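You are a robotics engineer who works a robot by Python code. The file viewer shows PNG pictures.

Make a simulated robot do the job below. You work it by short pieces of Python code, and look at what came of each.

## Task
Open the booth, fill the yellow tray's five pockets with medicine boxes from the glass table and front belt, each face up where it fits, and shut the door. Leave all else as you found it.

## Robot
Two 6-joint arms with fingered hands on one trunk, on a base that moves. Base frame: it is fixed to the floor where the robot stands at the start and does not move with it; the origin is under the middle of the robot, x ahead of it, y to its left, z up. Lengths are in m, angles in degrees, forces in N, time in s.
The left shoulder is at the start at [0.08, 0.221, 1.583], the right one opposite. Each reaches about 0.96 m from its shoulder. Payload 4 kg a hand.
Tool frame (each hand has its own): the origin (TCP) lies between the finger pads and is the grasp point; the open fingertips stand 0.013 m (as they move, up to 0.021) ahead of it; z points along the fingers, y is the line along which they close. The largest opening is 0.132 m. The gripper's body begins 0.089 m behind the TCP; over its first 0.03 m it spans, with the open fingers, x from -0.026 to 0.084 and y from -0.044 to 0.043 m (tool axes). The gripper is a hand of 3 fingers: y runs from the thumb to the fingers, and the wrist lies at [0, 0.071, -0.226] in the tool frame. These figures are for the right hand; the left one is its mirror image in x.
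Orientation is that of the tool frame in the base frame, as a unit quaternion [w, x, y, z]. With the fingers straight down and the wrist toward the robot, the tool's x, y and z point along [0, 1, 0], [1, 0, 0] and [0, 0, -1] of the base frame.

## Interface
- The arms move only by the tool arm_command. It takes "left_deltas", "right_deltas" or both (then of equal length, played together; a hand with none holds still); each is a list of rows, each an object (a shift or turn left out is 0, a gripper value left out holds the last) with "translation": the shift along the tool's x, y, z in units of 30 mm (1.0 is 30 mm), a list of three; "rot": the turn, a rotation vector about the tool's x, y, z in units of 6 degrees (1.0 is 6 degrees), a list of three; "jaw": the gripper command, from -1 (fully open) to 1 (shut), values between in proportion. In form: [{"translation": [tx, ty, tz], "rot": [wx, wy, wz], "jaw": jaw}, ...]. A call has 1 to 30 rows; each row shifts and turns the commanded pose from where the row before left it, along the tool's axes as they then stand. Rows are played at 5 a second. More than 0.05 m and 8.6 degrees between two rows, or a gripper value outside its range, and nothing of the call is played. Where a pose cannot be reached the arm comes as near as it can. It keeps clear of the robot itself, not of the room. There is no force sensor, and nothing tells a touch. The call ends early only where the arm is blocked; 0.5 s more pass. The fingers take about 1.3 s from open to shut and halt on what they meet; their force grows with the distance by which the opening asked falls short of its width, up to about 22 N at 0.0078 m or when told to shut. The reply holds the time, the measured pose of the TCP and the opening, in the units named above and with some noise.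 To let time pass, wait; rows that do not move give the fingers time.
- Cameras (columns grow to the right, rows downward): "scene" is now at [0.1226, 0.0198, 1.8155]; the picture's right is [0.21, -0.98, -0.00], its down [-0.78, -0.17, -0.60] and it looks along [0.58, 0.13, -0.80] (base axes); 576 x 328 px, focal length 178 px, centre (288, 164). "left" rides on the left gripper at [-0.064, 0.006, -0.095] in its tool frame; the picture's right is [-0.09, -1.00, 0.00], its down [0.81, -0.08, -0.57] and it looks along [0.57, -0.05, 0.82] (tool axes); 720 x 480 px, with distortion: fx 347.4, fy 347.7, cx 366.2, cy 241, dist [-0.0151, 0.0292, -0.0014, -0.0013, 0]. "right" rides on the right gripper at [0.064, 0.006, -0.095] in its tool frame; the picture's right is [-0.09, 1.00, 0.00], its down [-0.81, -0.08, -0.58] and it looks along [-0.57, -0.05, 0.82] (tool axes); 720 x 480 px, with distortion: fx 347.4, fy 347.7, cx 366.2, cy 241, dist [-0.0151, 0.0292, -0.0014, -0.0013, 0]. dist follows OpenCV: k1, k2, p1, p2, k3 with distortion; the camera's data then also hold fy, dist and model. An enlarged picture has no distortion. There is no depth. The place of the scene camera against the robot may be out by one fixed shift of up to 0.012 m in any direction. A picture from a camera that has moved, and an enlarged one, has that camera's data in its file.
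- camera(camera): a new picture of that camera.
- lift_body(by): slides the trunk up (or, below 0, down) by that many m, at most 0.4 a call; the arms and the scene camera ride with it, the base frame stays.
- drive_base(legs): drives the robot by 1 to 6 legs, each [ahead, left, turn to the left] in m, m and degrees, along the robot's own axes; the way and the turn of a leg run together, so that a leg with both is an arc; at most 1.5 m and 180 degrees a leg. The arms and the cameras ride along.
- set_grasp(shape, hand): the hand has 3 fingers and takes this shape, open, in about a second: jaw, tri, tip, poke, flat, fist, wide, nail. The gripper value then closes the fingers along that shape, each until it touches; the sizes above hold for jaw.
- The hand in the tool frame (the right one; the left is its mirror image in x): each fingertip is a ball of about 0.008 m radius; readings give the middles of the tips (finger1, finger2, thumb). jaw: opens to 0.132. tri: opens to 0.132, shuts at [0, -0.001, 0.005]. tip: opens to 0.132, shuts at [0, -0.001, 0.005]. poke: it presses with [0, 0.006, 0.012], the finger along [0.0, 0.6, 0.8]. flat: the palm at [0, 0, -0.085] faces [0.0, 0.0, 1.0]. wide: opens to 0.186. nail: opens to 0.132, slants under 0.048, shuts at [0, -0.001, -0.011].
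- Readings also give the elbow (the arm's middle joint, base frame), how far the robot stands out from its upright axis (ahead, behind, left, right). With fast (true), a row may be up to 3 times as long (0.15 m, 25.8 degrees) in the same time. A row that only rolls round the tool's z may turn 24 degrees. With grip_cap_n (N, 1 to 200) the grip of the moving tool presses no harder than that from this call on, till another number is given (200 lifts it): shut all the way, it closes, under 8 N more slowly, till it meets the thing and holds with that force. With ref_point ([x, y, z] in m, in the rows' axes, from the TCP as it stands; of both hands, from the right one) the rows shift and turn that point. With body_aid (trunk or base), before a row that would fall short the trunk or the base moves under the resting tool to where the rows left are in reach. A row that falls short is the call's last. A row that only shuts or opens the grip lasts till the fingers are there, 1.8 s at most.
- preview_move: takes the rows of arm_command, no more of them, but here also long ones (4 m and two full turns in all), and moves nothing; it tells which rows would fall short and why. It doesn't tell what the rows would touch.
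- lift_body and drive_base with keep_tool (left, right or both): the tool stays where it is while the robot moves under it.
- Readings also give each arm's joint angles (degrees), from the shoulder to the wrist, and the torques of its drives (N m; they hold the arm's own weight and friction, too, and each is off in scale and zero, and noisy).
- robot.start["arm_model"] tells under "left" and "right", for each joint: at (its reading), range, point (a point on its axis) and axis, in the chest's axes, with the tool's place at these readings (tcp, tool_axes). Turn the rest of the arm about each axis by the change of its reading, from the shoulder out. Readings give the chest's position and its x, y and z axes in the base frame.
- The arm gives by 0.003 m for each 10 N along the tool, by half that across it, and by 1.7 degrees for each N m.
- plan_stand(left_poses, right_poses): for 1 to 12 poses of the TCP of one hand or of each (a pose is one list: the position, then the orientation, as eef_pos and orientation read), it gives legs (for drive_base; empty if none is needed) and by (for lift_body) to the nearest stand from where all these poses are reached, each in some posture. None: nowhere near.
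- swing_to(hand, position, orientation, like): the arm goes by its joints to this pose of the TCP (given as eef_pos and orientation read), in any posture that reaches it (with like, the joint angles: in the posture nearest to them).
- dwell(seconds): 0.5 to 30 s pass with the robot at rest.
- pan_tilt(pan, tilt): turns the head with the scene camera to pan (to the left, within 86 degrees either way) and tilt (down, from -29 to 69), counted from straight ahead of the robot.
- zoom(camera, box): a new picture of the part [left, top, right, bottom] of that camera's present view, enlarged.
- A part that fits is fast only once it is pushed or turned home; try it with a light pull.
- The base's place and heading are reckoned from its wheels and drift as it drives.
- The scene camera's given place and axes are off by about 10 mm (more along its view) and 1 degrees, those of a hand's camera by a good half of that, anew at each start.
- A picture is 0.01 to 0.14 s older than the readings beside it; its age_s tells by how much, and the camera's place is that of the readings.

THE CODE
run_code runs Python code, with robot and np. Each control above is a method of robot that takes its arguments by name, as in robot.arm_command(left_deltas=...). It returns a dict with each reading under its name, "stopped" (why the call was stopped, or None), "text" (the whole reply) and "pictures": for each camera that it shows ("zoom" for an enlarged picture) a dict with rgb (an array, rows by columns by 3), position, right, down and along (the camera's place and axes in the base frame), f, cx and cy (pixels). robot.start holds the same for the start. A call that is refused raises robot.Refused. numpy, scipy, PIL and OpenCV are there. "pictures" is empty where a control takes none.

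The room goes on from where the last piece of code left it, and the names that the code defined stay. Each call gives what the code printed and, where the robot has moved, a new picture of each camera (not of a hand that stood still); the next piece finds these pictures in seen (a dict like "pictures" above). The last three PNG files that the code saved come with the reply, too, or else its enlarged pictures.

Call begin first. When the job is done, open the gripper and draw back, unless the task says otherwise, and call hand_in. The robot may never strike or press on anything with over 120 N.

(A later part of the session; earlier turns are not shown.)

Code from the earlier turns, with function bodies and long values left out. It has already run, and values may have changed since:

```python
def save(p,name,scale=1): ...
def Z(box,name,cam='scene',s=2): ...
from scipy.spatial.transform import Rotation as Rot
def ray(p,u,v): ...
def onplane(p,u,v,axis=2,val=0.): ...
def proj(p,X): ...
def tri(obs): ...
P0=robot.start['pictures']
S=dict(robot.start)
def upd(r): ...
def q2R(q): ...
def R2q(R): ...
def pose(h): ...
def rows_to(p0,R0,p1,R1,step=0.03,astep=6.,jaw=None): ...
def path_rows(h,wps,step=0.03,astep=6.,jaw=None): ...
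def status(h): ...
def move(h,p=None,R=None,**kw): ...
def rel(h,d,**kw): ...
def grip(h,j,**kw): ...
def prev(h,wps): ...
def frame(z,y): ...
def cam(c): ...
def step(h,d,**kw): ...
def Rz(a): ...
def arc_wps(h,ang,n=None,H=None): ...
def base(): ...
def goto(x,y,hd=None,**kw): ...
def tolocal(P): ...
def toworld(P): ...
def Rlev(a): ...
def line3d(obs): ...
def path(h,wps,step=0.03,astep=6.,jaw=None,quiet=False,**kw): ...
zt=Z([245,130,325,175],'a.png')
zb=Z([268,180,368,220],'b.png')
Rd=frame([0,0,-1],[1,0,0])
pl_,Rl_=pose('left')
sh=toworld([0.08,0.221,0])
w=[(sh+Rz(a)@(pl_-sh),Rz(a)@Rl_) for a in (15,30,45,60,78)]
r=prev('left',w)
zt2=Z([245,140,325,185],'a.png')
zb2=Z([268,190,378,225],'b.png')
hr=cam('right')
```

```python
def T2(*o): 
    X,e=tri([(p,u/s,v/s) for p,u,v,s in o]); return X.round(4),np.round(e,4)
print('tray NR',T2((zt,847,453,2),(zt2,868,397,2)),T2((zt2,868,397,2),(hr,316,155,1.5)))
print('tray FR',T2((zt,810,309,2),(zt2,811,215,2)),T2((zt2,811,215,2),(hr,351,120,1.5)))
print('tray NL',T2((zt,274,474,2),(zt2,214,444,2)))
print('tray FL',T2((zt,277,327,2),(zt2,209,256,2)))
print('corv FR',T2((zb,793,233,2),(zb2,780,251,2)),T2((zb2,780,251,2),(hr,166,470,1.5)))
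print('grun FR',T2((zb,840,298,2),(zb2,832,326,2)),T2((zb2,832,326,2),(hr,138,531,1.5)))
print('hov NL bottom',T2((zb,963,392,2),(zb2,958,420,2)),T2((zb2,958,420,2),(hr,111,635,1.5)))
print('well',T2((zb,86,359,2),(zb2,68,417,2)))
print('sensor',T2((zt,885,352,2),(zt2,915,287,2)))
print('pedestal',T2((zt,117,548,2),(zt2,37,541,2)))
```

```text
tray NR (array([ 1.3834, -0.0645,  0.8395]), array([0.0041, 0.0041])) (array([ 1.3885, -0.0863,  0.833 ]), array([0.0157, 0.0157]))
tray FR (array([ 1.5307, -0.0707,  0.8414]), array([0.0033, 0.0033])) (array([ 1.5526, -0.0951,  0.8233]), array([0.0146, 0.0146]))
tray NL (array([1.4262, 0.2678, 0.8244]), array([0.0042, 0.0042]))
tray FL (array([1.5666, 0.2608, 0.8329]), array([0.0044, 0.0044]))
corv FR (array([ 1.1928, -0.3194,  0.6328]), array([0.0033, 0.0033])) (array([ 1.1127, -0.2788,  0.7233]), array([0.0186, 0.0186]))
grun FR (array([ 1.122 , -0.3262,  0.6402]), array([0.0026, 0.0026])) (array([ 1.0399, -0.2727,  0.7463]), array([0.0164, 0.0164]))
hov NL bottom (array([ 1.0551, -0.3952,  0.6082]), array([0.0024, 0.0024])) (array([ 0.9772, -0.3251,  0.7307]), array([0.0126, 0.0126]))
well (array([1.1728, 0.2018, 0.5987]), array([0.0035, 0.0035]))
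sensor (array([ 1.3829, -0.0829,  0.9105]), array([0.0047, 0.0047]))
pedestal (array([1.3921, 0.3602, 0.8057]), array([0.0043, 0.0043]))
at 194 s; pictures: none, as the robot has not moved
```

```python
def quad(p,pts,z,s=2):
    Q=np.array([onplane(p,u/s,v/s,2,z) for u,v in pts])
    L=[np.linalg.norm(Q[(i+1)%4]-Q[i])*1000 for i in range(4)]
    return Q.mean(0).round(4),np.round(L,1)
for n,pts in enumerate([[(220,291),(323,284),(331,397),(224,404)],[(342,252),(458,246),(483,420),(355,428)],[(483,261),(573,255),(597,390),(502,396)],[(592,251),(698,243),(734,383),(619,391)],[(721,250),(813,245),(852,365),(753,372)]]):
    print('pocket',n+1,quad(zt2,pts,0.84))
print('blue',quad(zt2,[(70,278),(163,273),(163,397),(60,402)],0.853))
print('well',quad(zb2,[(48,316),(170,291),(189,349),(62,376)],0.72))
print('drav',quad(zb,[(296,249),(602,309),(591,389),(272,326)],0.73))
print('corv',quad(zb2,[(637,268),(780,251),(800,300),(655,317)],0.70))
print('grun',quad(zb2,[(686,362),(832,326),(873,395),(722,430)],0.705))
print('hov',quad(zb2,[(877,226),(950,212),(1054,368),(971,388)],0.72))
RB=frame([0,0,-1],[-1,0,0])
def ps(lst): 
    r=robot.plan_stand(right_poses=[list(map(float,p))+R2q(R) for p,R in lst]); print(r['text'])
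ps([([1.43,0.22,0.87],RB)]);ps([([1.43,0.22,0.87],Rd)]);ps([([1.43,0.22,0.87],RB),([1.43,-0.05,0.87],RB),([1.43,0.22,0.95],RB)])
```

```text
pocket 1 (array([1.4808, 0.2269, 0.84  ]), array([55. , 89.9, 54.4, 89.4]))
pocket 2 (array([1.4756, 0.1565, 0.84  ]), array([ 63.3, 139.6,  64.7, 140.1]))
pocket 3 (array([1.471 , 0.0884, 0.84  ]), array([ 49.1, 109.1,  48.8, 108.5]))
pocket 4 (array([1.4663, 0.0237, 0.84  ]), array([ 58.4, 114.3,  59.5, 113.3]))
pocket 5 (array([ 1.4612, -0.0425,  0.84  ]), array([50.7, 98.8, 51.9, 99.7]))
blue (array([1.4862, 0.3082, 0.853 ]), array([49. , 97.7, 51.5, 97. ]))
well (array([1.1521, 0.163 , 0.72  ]), array([80.6, 45.8, 81.8, 45.9]))
drav (array([ 1.0669, -0.0174,  0.73  ]), array([201.9,  66.2, 202.5,  67.9]))
corv (array([ 1.1316, -0.238 ,  0.7   ]), array([100.3,  39.8,  99.3,  39.3]))
grun (array([ 1.0536, -0.2462,  0.705 ]), array([103.8,  52.8, 103.3,  50.5]))
hov (array([ 1.0816, -0.381 ,  0.72  ]), array([ 53.9, 125.5,  58.4, 127.2]))
legs: [[0.3, 0.0, 0.0], [0.0, 0.0, 30.0]]
by: -0.3
legs: None
by: None
legs: [[0.3, 0.0, 0.0], [0.0, 0.0, 30.0]]
by: -0.3
at 194 s; pictures: scene
```

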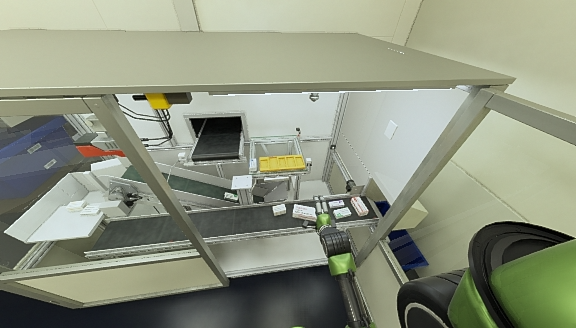

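```python
from scipy.optimize import least_squares
AM=robot.start['arm_model']
JI=[0,1,3,4,5,6]
def fk(h,J,pts=False):
    m=AM[h]; R=np.eye(3); t=np.zeros(3); P=[]
    for i in range(7):
        pt=np.array(m['point'][i]); P.append(R@pt+t)
        if i==2: continue
        ax=np.array(m['axis'][i]); ax=ax/np.linalg.norm(ax)
        Ri=Rot.from_rotvec(ax*np.radians(J[i]-m['at'][i])).as_matrix()
        t=t+R@(pt-Ri@pt); R=R@Ri
    p=R@np.array(m['tcp'])+t; Rt=R@np.array(m['tool_axes']).T
    return (p,Rt,np.array(P)) if pts else (p,Rt)
def ik(h,p,R,stand,J0):
    bx,by,hd,cz=stand
    Rc=Rz(hd); pc=Rc.T@(np.array(p)-np.array([bx,by,cz])); Rr=Rc.T@R
    rg=np.array(AM[h]['range'])[JI]
    def full(x): J=np.zeros(7);J[JI]=x;return J
    def f(x):
        a,b=fk(h,full(x)); return np.r_[(a-pc),0.2*Rot.from_matrix(b.T@Rr).as_rotvec()]
    s=least_squares(f,np.clip(np.array(J0,float)[JI],rg[:,0]+1,rg[:,1]-1),bounds=(rg[:,0],rg[:,1]),x_scale=50,max_nfev=40)
    return full(s.x),np.linalg.norm(s.fun)
def ikall(h,p,R,stand):
    out=[]
    for j5,j6,j7 in ((0,-60,0),(60,-40,120),(-60,-40,-120),(120,40,60),(-120,40,-60),(20,-40,160),(-20,-40,-160),(90,60,-90),(-90,60,90)):
        J,e=ik(h,p,R,stand,[0,40,0,40,j5,j6,j7])
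        if e<0.002 and not any(np.abs(J-o).max()<3 for o in out): out.append(J)
    return [o.round(0).tolist() for o in out]
a,b=fk('right',S['right_joint angles']); print(np.array(S['chest axes']).T@a+S['chest position'],S['right_eef_pos'])
def Rdown(a): return frame([0,0,-1],[np.cos(np.radians(a)),np.sin(np.radians(a)),0])
import time;t=time.time()
for stand in ((0.60,0.20,0,1.25),(0.58,0.15,30,1.25),(0.58,0.35,30,1.25),(0.58,-0.05,30,1.25)):
    print(stand)
    for y in (0.28,0.1,-0.06): print('  ',y,ikall('right',[1.44,y,0.87],Rdown(180),stand))
print(time.time()-t)
```

```text
[0.8699 0.0063 1.0989] [0.8726, 0.0054, 1.099]
(0.6, 0.2, 0, 1.25)
   0.28 []
   0.1 [[-10.0, 70.0, 0.0, 16.0, -9.0, -47.0, -166.0]]
   -0.06 []
(0.58, 0.15, 30, 1.25)
   0.28 [[5.0, 56.0, 0.0, 44.0, -17.0, -64.0, -153.0], [5.0, 56.0, 0.0, 44.0, 162.0, 64.0, 27.0]]
   0.1 [[20.0, 44.0, 0.0, 67.0, -7.0, -72.0, -171.0]]
   -0.06 []
(0.58, 0.35, 30, 1.25)
   0.28 [[22.0, 44.0, 0.0, 68.0, -6.0, -72.0, -172.0]]
   0.1 [[39.0, 44.0, 0.0, 67.0, 6.0, -72.0, 171.0]]
   -0.06 [[53.0, 53.0, 0.0, 50.0, 16.0, -66.0, 156.0], [53.0, 53.0, 0.0, 50.0, -164.0, 66.0, -25.0]]
(0.58, -0.05, 30, 1.25)
   0.28 []
   0.1 [[4.0, 58.0, 0.0, 39.0, -19.0, -62.0, -150.0], [4.0, 58.0, 0.0, 39.0, 161.0, 62.0, 30.0]]
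   -0.06 [[17.0, 46.0, 0.0, 64.0, -9.0, -71.0, -167.0]]
5.436997413635254
at 194 s; pictures: none, as the robot has not moved
```

```python
def stand(): 
    b,h=base(); c=S['chest position']; return (c[0],c[1],h,c[2])
print(stand())
for a in (90,-90): print(a,ikall('right',[0.92,0.0,0.98],Rdown(a),stand()))
w=[([0.90,0.0,1.0],frame([1,0,-1],[1,0,1])),([0.92,0.0,0.98],Rdown(90))]
r=prev('right',w)
if 'every row' in r['text']:
    path('right',w,jaw=-1)
```

```text
(0.3311, 0.2503, -0.2, 1.4815)
90 [[-5.0, 22.0, 0.0, 84.0, -42.0, -105.0, -97.0], [-5.0, 22.0, 0.0, 84.0, 138.0, 105.0, 83.0]]
-90 [[11.0, 23.0, 0.0, 82.0, 42.0, -109.0, 92.0], [11.0, 23.0, 0.0, 82.0, -138.0, 109.0, -88.0]]
right hand would fall short: row 4 (row 4: joint 5 at its end (1 is at the shoulder); short by 0.003 m and 16.0 degrees; another posture of the arm reaches the last pose; with body_aid the robot looks for a place from which the rows are in reach)
right fingertips at the last pose, as now bent (base frame): [[0.909, 0.01, 0.973], [0.933, 0.01, 0.974], [0.921, -0.01, 0.975]]
at 194 s; pictures: scene
```

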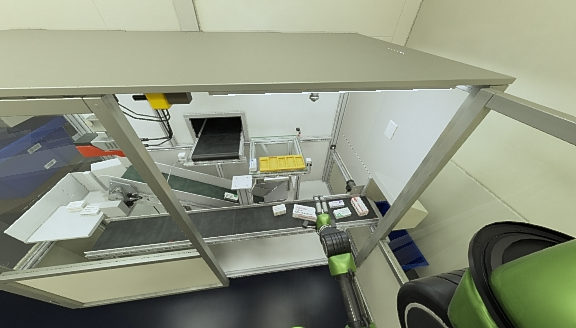

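```python
def go(h,wps,**kw):
    rows,p,R=path_rows(h,wps,step=0.12,astep=20)
    if len(rows)<=30:
        r=robot.preview_move(**{h+'_deltas':rows})
        if 'every row' not in r['text']:
            print('NOT MOVED:',r['text'].split('\n')[0]); return False
    path(h,wps,**kw); return True
go('right',[([0.92,0.0,0.98],Rdown(90))],jaw=-1)
```

```text
right t 198.8 p [0.9222 0.0012 0.9794] z [-0.004  0.    -1.   ] y [ 0.002  1.    -0.   ] open 0.1321 J [-5.1, 21.7, 0.0, 84.5, -41.5, -105.5, -97.0] elb [0.5796, 0.0411, 1.144] stop None
  err [ 0.0022  0.0012 -0.0006] 0.26
at 199 s; pictures: scene, right
```

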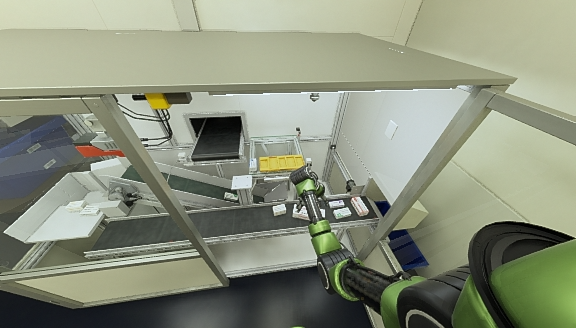

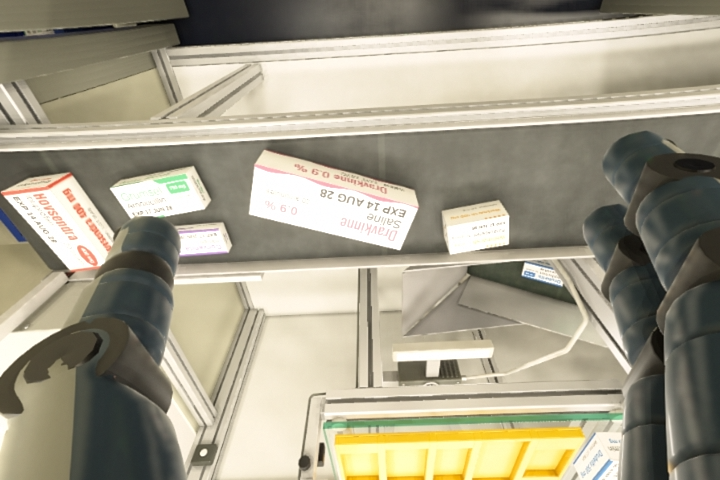

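```python
def snap(c='right',box=None):
    p=(robot.zoom(camera=c,box=box)['pictures']['zoom'] if box else cam(c)); p=dict(p); p['S']=dict(S); p['cam']=c; return p
g1=snap()
for u,v in ((172,47),(400,31),(700,13)): print('floor rail',onplane(g1,u,v,2,0.04),onplane(g1,u,v,2,0.0))
print('left door',onplane(g1,601,11,2,0.02),'right door',onplane(g1,190,18,2,0.02),onplane(g1,183,0,2,0.02))
for u,v in ((10,126),(400,106),(700,88)): print('belt front',onplane(g1,u,v,2,0.64),onplane(g1,u,v,2,0.68))
go('right',[([0.93,-0.18,0.93],Rdown(90))]); g2=snap(); 
```

```text
floor rail [ 0.9167 -0.5075  0.04  ] [ 0.9189 -0.5273  0.    ]
floor rail [0.9346 0.086  0.04  ] [0.9376 0.0891 0.    ]
floor rail [0.9796 0.8171 0.04  ] [0.9843 0.8484 0.    ]
left door [0.9456 0.5931 0.02  ] right door [ 0.86   -0.4447  0.02  ] [ 0.8231 -0.4469  0.02  ]
belt front [ 0.9499 -0.4389  0.64  ] [ 0.9414 -0.398   0.68  ]
belt front [0.9674 0.0363 0.64  ] [0.9573 0.0335 0.68  ]
belt front [0.9834 0.382  0.64  ] [0.9719 0.3474 0.68  ]
right t 200.8 p [ 0.9296 -0.1811  0.9296] z [ 0.     0.006 -1.   ] y [0.002 1.    0.006] open 0.1321 J [14.7, 24.9, 0.0, 71.1, -38.2, -85.1, -105.3] elb [0.5937, -0.023, 1.1596] stop None
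  err [-0.0004 -0.0011 -0.0004] 0.36
at 201 s; pictures: scene, right
```

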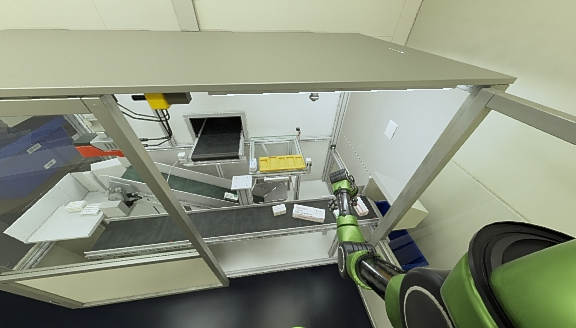

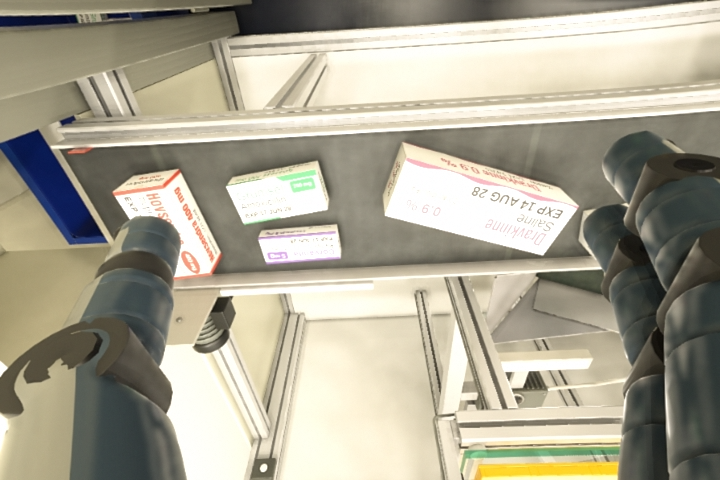

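```python
go('right',[([0.86,-0.15,0.98],Rdown(90))])
goto(0.47,0.17,22)
upd(robot.pan_tilt(pan=-22,tilt=69))
sb=cam('scene'); save(sb,'a.png',2); status('right')
```

```text
right t 202.1 p [ 0.8589 -0.1471  0.9793] z [ 0.004 -0.006 -1.   ] y [ 0.     1.    -0.006] open 0.1321 J [12.7, 13.5, 0.0, 95.9, -39.4, -96.5, -112.1] elb [0.5295, -0.002, 1.1239] stop None
  err [-0.0011  0.0029 -0.0007] 0.41
base [0.4745, 0.1675, 22.6] None out [0.582, 0.29, 0.67, 0.48]
right t 206.2 p [1.1158 0.0055 0.9779] z [ 0.003 -0.004 -1.   ] y [-0.384  0.923 -0.004] open 0.1321 J [12.7, 13.6, 0.0, 95.9, -39.3, -96.6, -112.2] elb [0.7577, 0.0135, 1.1254] stop None
at 206 s; pictures: scene, right, left, a.png
```

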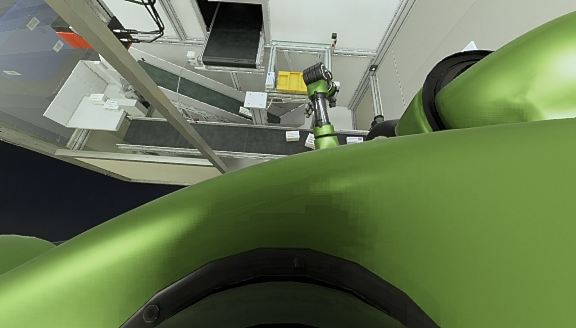

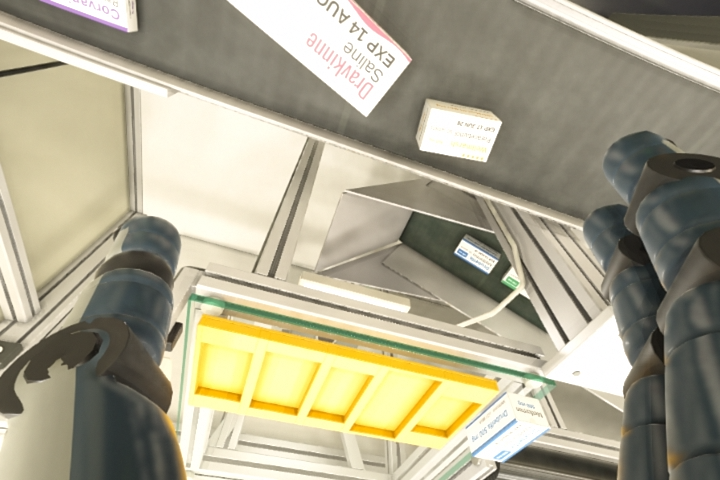

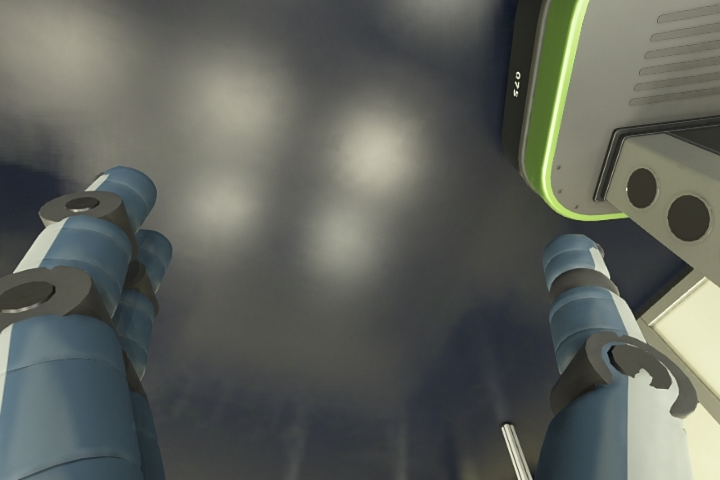

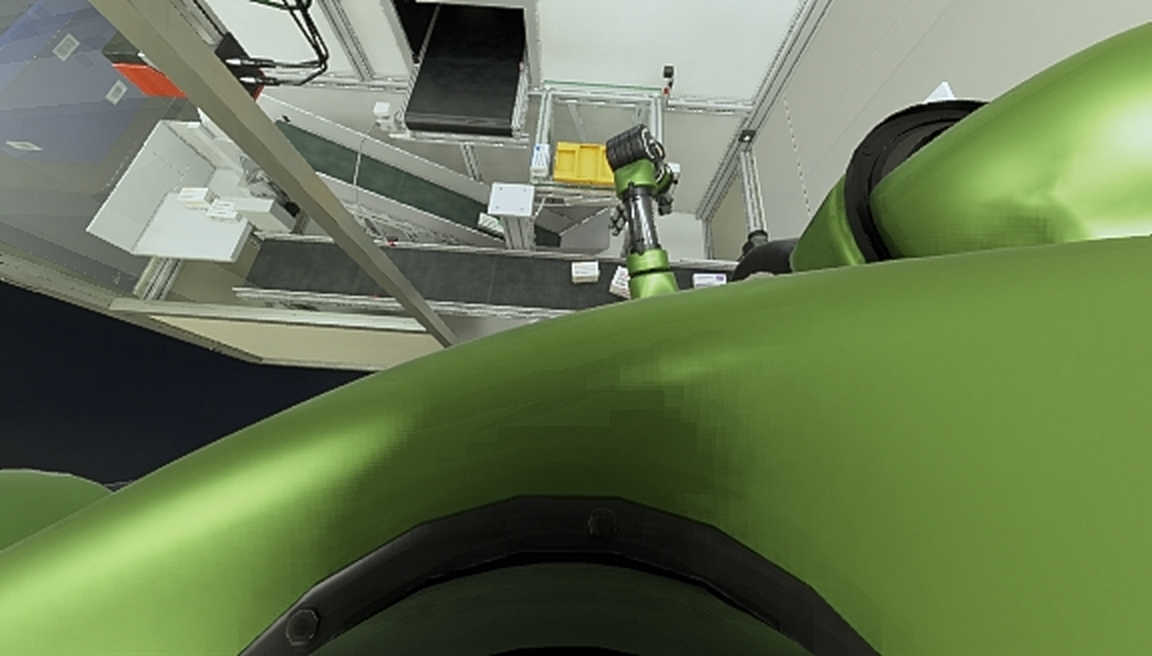

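```python
hl2=cam('left')
for z in (0.1,0.2,0.3,0.35):
    print(z,[onplane(P0['right'],u,v,2,z)[:2].round(3).tolist() for u,v in ((0,80),(30,101),(75,109),(140,104),(195,98),(232,78),(250,55),(250,10))])
print([onplane(P0['right'],u,v,2,0.04)[:2].round(3).tolist() for u,v in ((262,55),(267,30),(264,0))])
print([tolocal(onplane(hl2,u,v,2,0.04))[:2].round(3).tolist() for u,v in ((518,0),(503,120),(505,150),(515,175),(530,195))])
```

```text
0.1 [[-0.373, -0.197], [-0.34, -0.242], [-0.249, -0.266], [-0.092, -0.267], [0.044, -0.265], [0.145, -0.23], [0.199, -0.188], [0.224, -0.108]]
0.2 [[-0.276, -0.187], [-0.247, -0.227], [-0.167, -0.248], [-0.027, -0.248], [0.092, -0.247], [0.182, -0.216], [0.23, -0.179], [0.252, -0.108]]
0.3 [[-0.18, -0.176], [-0.154, -0.211], [-0.085, -0.229], [0.037, -0.23], [0.141, -0.228], [0.219, -0.202], [0.261, -0.17], [0.28, -0.108]]
0.35 [[-0.131, -0.171], [-0.108, -0.203], [-0.044, -0.22], [0.069, -0.221], [0.165, -0.219], [0.237, -0.195], [0.276, -0.165], [0.293, -0.107]]
[[0.209, -0.196], [0.234, -0.148], [0.243, -0.093]]
[[0.131, 0.248], [-0.092, 0.252], [-0.164, 0.239], [-0.233, 0.207], [-0.295, 0.161]]
at 206 s; pictures: none, as the robot has not moved
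```

```python
upd(robot.pan_tilt(pan=-30,tilt=42))
goto(0.57,0.15,25)
r=upd(robot.lift_body(by=-0.17,keep_tool='right')); print(r['stopped']); status('right'); print(stand())
go('right',[([1.22,0.10,0.97],Rdown(90))])
```

```text
base [0.5659, 0.1486, 24.8] None out [0.582, 0.29, 0.67, 0.481]
None
right t 212.8 p [1.2185 0.0147 0.9785] z [ 0.003 -0.005 -1.   ] y [-0.422  0.907 -0.006] open 0.1321 J [12.7, 22.8, 0.0, 109.2, -43.4, -113.6, -127.6] elb [0.9141, 0.0212, 1.0035] stop None
(0.5741, 0.1512, 24.8, 1.3343)
NOT MOVED: right hand would fall short: row 1, 2 (row 1: joint 5 at its end (1 is at the shoulder); short by 0.033 m and 9.0 degrees; the last pose is in reach with the trunk moved by 0.15 m; with body_aid the robot looks for a place from which the rows are in reach)
at 213 s; pictures: scene, right, left
```

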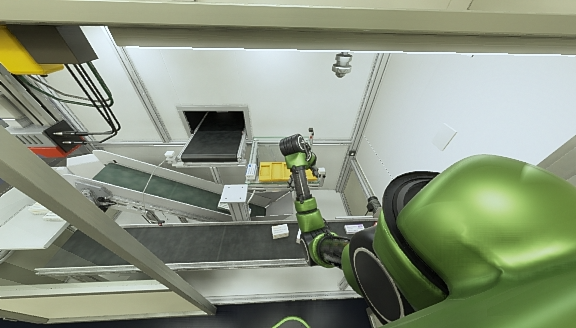

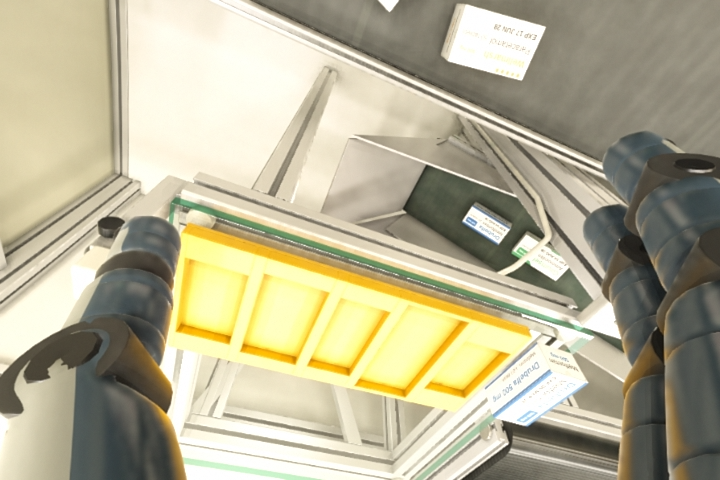

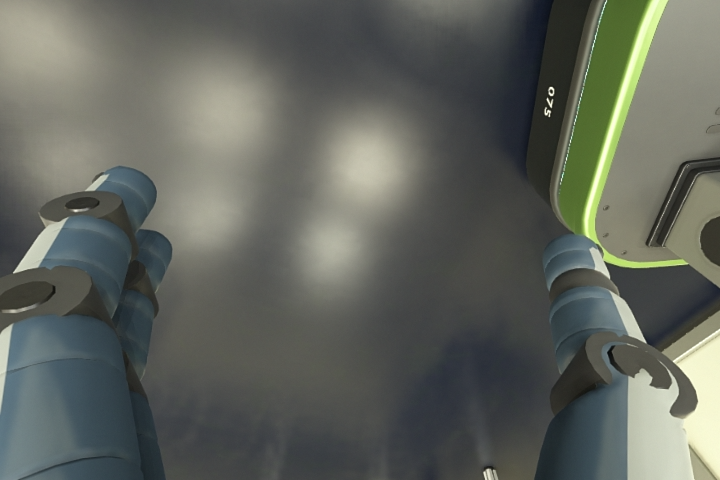

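```python
V=[]
def still(h='right',n=2):
    P=[];Q=[]
    for i in range(n):
        upd(robot.dwell(seconds=0.5)); p,R=pose(h); P.append(p);Q.append(R)
    return np.mean(P,0),Rot.from_matrix(np.array(Q)).mean().as_matrix()
def view(p=None,R=None,**kw):
    if p is not None and not go('right',[(p,R)],quiet=True,**kw): return None
    upd(robot.dwell(seconds=0.5))
    v=snap(); V.append(v); print(len(V)-1,S['right_eef_pos'],S['right_joint angles'],S['chest position'][2]); return v
def sheet(vs,name,cols=2,s=1):
    ims=[np.asarray(v['rgb'] if isinstance(v,dict) else v) for v in vs]
    while len(ims)%cols: ims.append(np.zeros_like(ims[0]))
    im=np.vstack([np.hstack(ims[i:i+cols]) for i in range(0,len(ims),cols)])
    save({'rgb':im},name,s)
view()
for p,a in (([1.30,0.08,0.97],120),([1.32,0.17,0.96],110),([1.39,0.18,0.97],150),([1.40,0.03,0.97],150),([1.33,0.0,0.97],100)):
    view(p,Rdown(a))
sheet(V,'a.png')
```

```text
0 [1.2185, 0.0147, 0.978] [12.7, 22.8, 0.0, 109.2, -43.4, -113.6, -127.6] 1.3343
1 [1.3004, 0.0803, 0.9697] [8.0, 33.8, 0.0, 88.7, -40.8, -106.5, -121.1] 1.3343
2 [1.3195, 0.1709, 0.959] [0.3, 42.7, 0.0, 70.7, -42.8, -110.5, -102.3] 1.3345
3 [1.3905, 0.1792, 0.9723] [3.5, 47.1, 0.0, 64.6, -30.1, -84.5, -133.2] 1.3345
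4 [1.3998, 0.0286, 0.971] [17.0, 42.4, 0.0, 73.3, -23.6, -82.6, -146.4] 1.3349
5 [1.3297, 0.0013, 0.97] [16.2, 39.0, 0.0, 79.5, -43.2, -110.3, -110.1] 1.3349
at 225 s; pictures: scene, right, a.png
```

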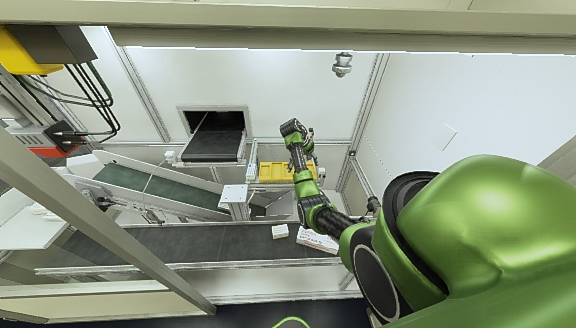

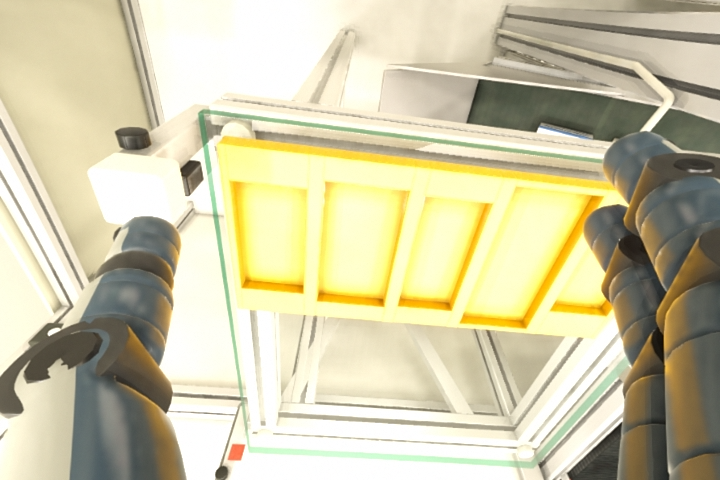

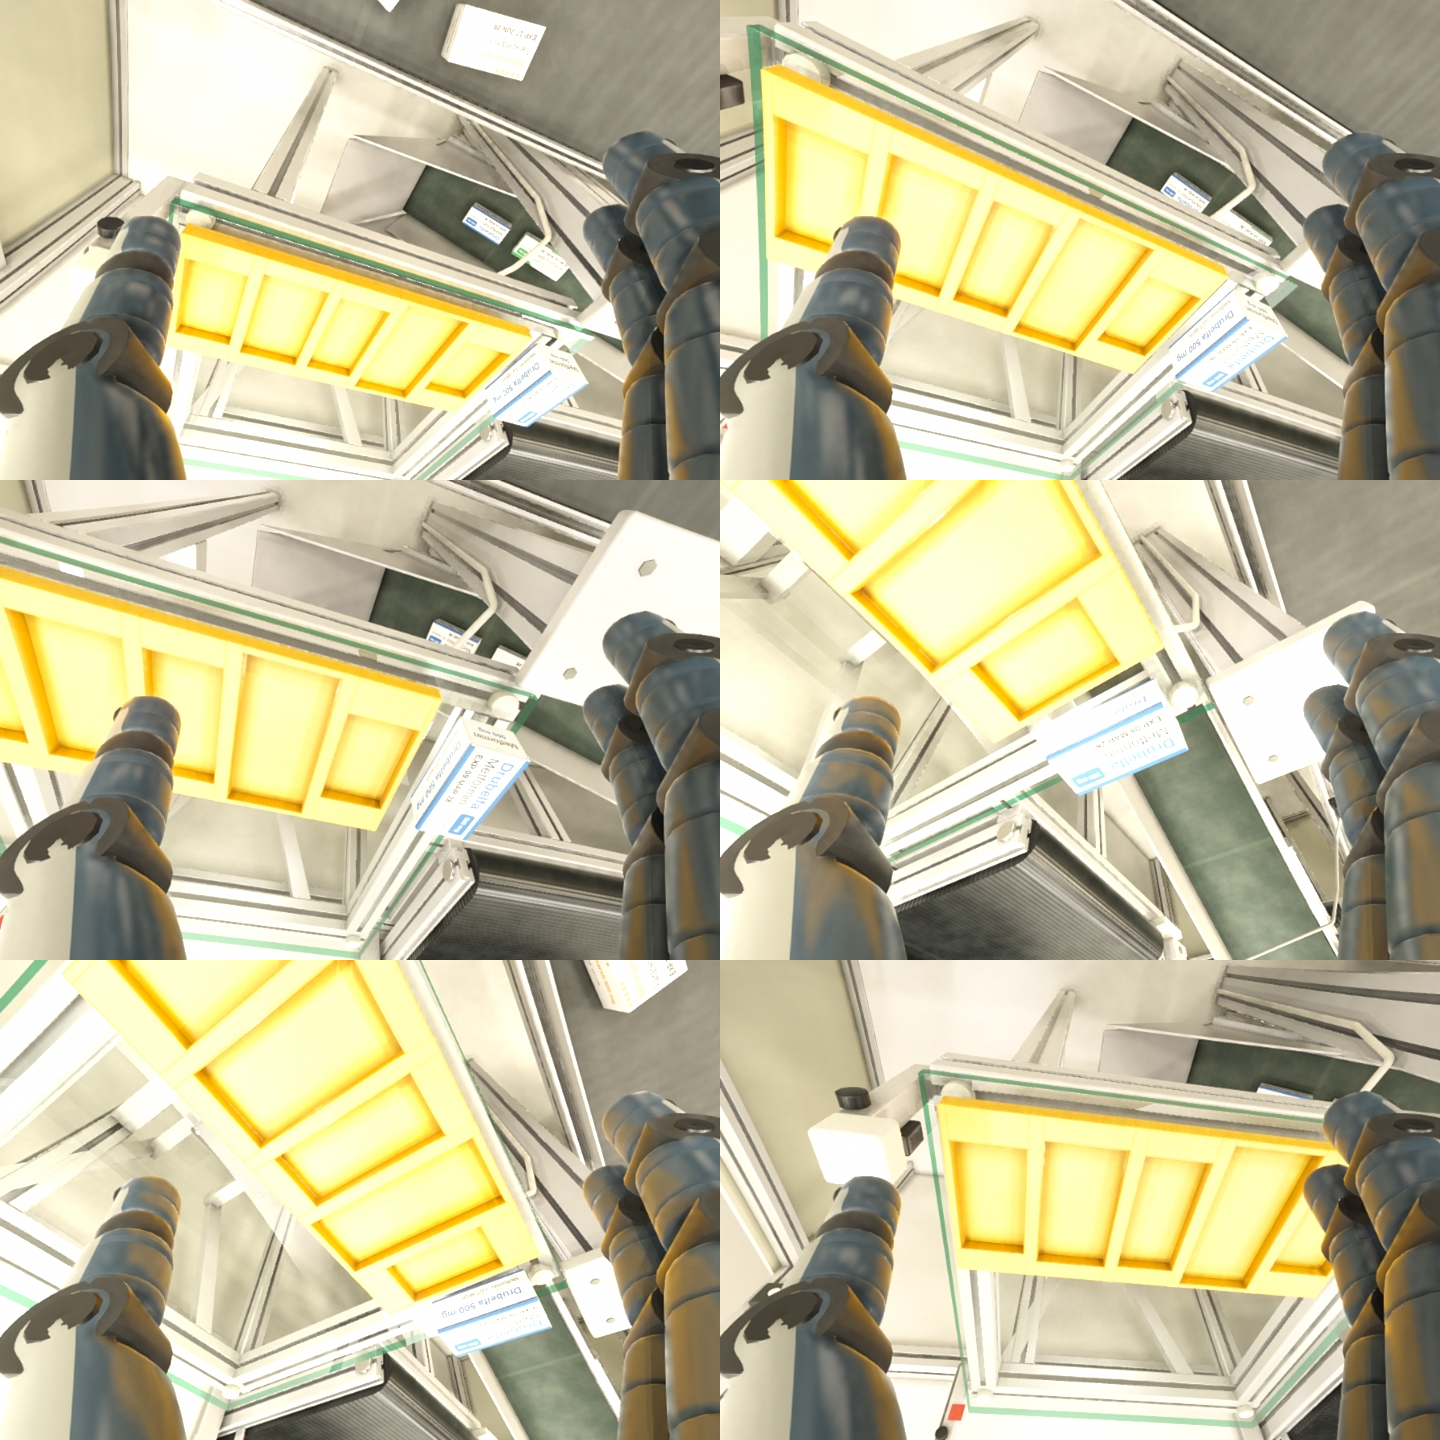

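```python
go('right',[([1.2,0.0,0.95],Rdown(135))],quiet=True)
for p,a in (([1.12,0.03,0.84],150),([1.06,0.13,0.82],110),([1.05,-0.08,0.83],110),([1.02,-0.22,0.82],90),([1.10,-0.28,0.84],120),([1.10,-0.22,0.82],50),([1.07,-0.2,0.81],20)):
    view(p,Rdown(a))
sheet(V[6:],'a.png')
```

```text
6 [1.1172, 0.0292, 0.8387] [10.6, -5.4, 0.0, 119.9, -26.5, -84.4, -140.0] 1.3347
7 [1.0611, 0.1279, 0.8212] [-10.5, -0.8, 0.0, 111.8, -43.5, -114.8, -93.6] 1.3347
8 [1.0508, -0.0801, 0.8282] [24.1, -12.1, 0.0, 124.4, -37.4, -95.2, -118.8] 1.3347
9 [1.0204, -0.2186, 0.822] [49.8, -8.7, 0.0, 120.1, -35.4, -91.4, -122.5] 1.3347
10 [1.0989, -0.2828, 0.8388] [56.7, 2.9, 0.0, 110.8, -18.2, -77.9, -153.9] 1.3345
NOT MOVED: right hand would fall short: row 4 (row 4: joint 5 at its end (1 is at the shoulder); short by 0.003 m and 3.0 degrees; the last pose is in reach with the trunk moved by 0.05 m; with body_aid the robot looks for a place from which the rows are in reach)
NOT MOVED: right hand would fall short: row 4, 5 (row 4: joint 5 at its end (1 is at the shoulder); short by 0.012 m and 13.0 degrees; the last pose is in reach with the trunk moved by 0.15 m; with body_aid the robot looks for a place from which the rows are in reach)
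at 238 s; pictures: scene, right, a.png
```

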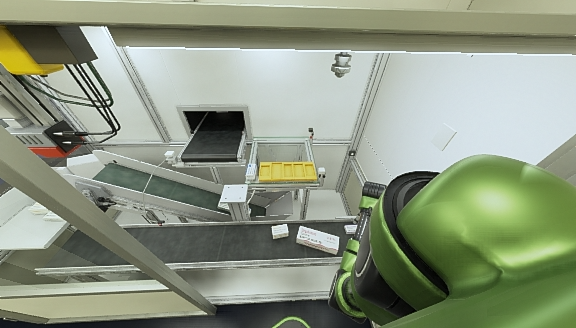

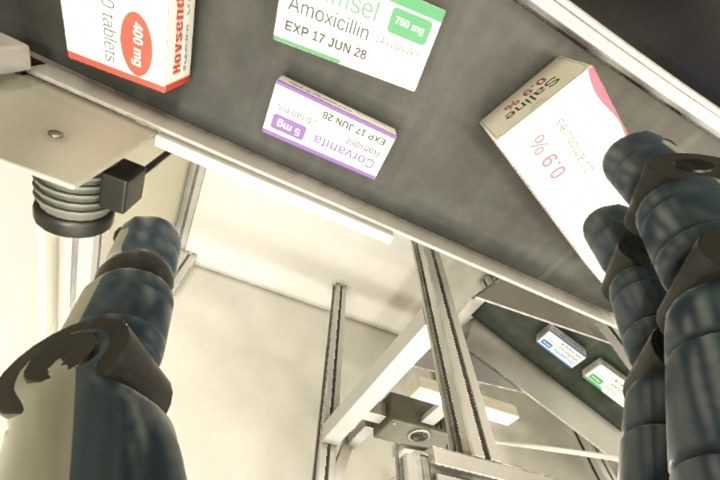

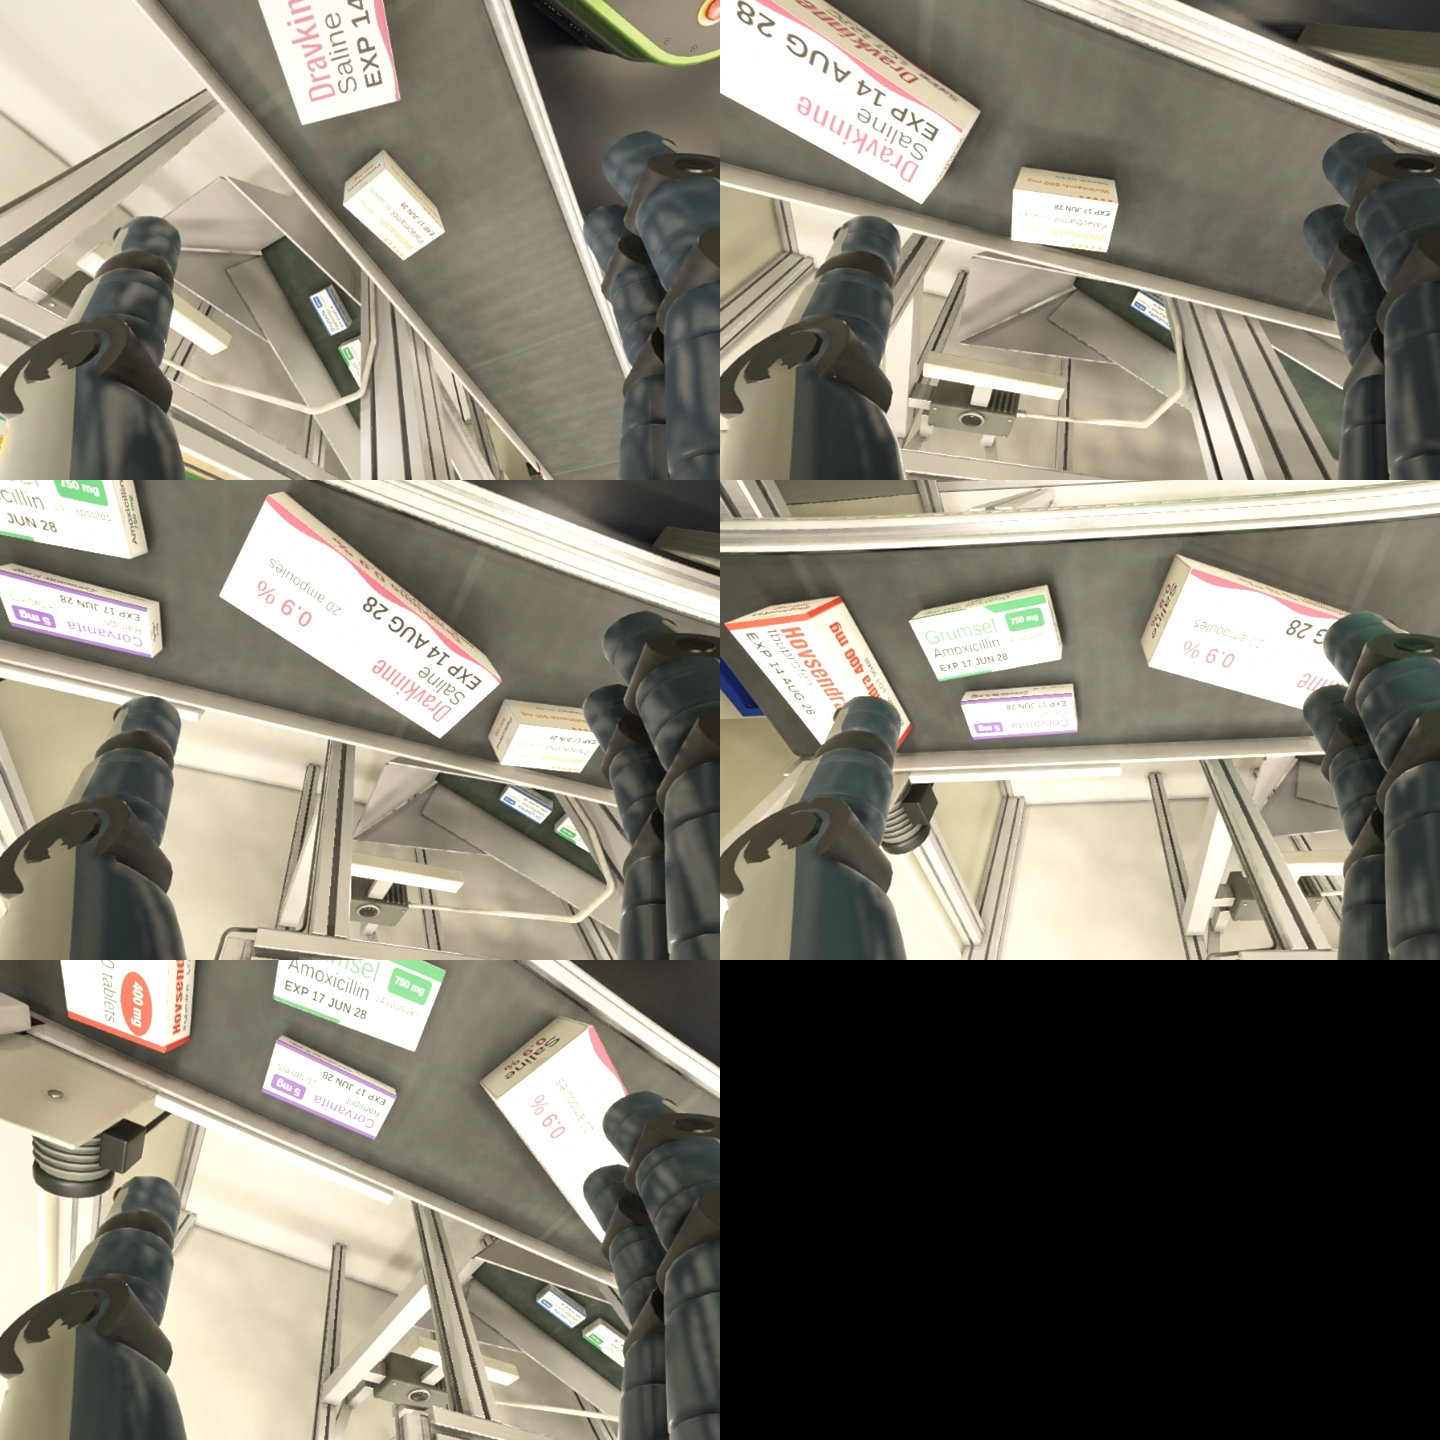

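```python
for p,a in (([1.04,-0.31,0.84],120),([1.01,-0.31,0.83],75)):
    view(p,Rdown(a))
sheet(V[11:],'a.png')
print(S['right_fingertips'])
```

```text
11 [1.0393, -0.31, 0.842] [65.6, -2.0, 0.0, 116.4, -12.5, -76.1, -162.0] 1.3345
12 [1.0107, -0.3103, 0.8283] [62.3, -0.2, 0.0, 112.5, -36.3, -93.5, -121.1] 1.3345
[[0.0121, 0.0737, 0.0059], [-0.0114, 0.0738, 0.005], [-0.0006, -0.0754, 0.0035]]
at 243 s; pictures: scene, right, a.png
```

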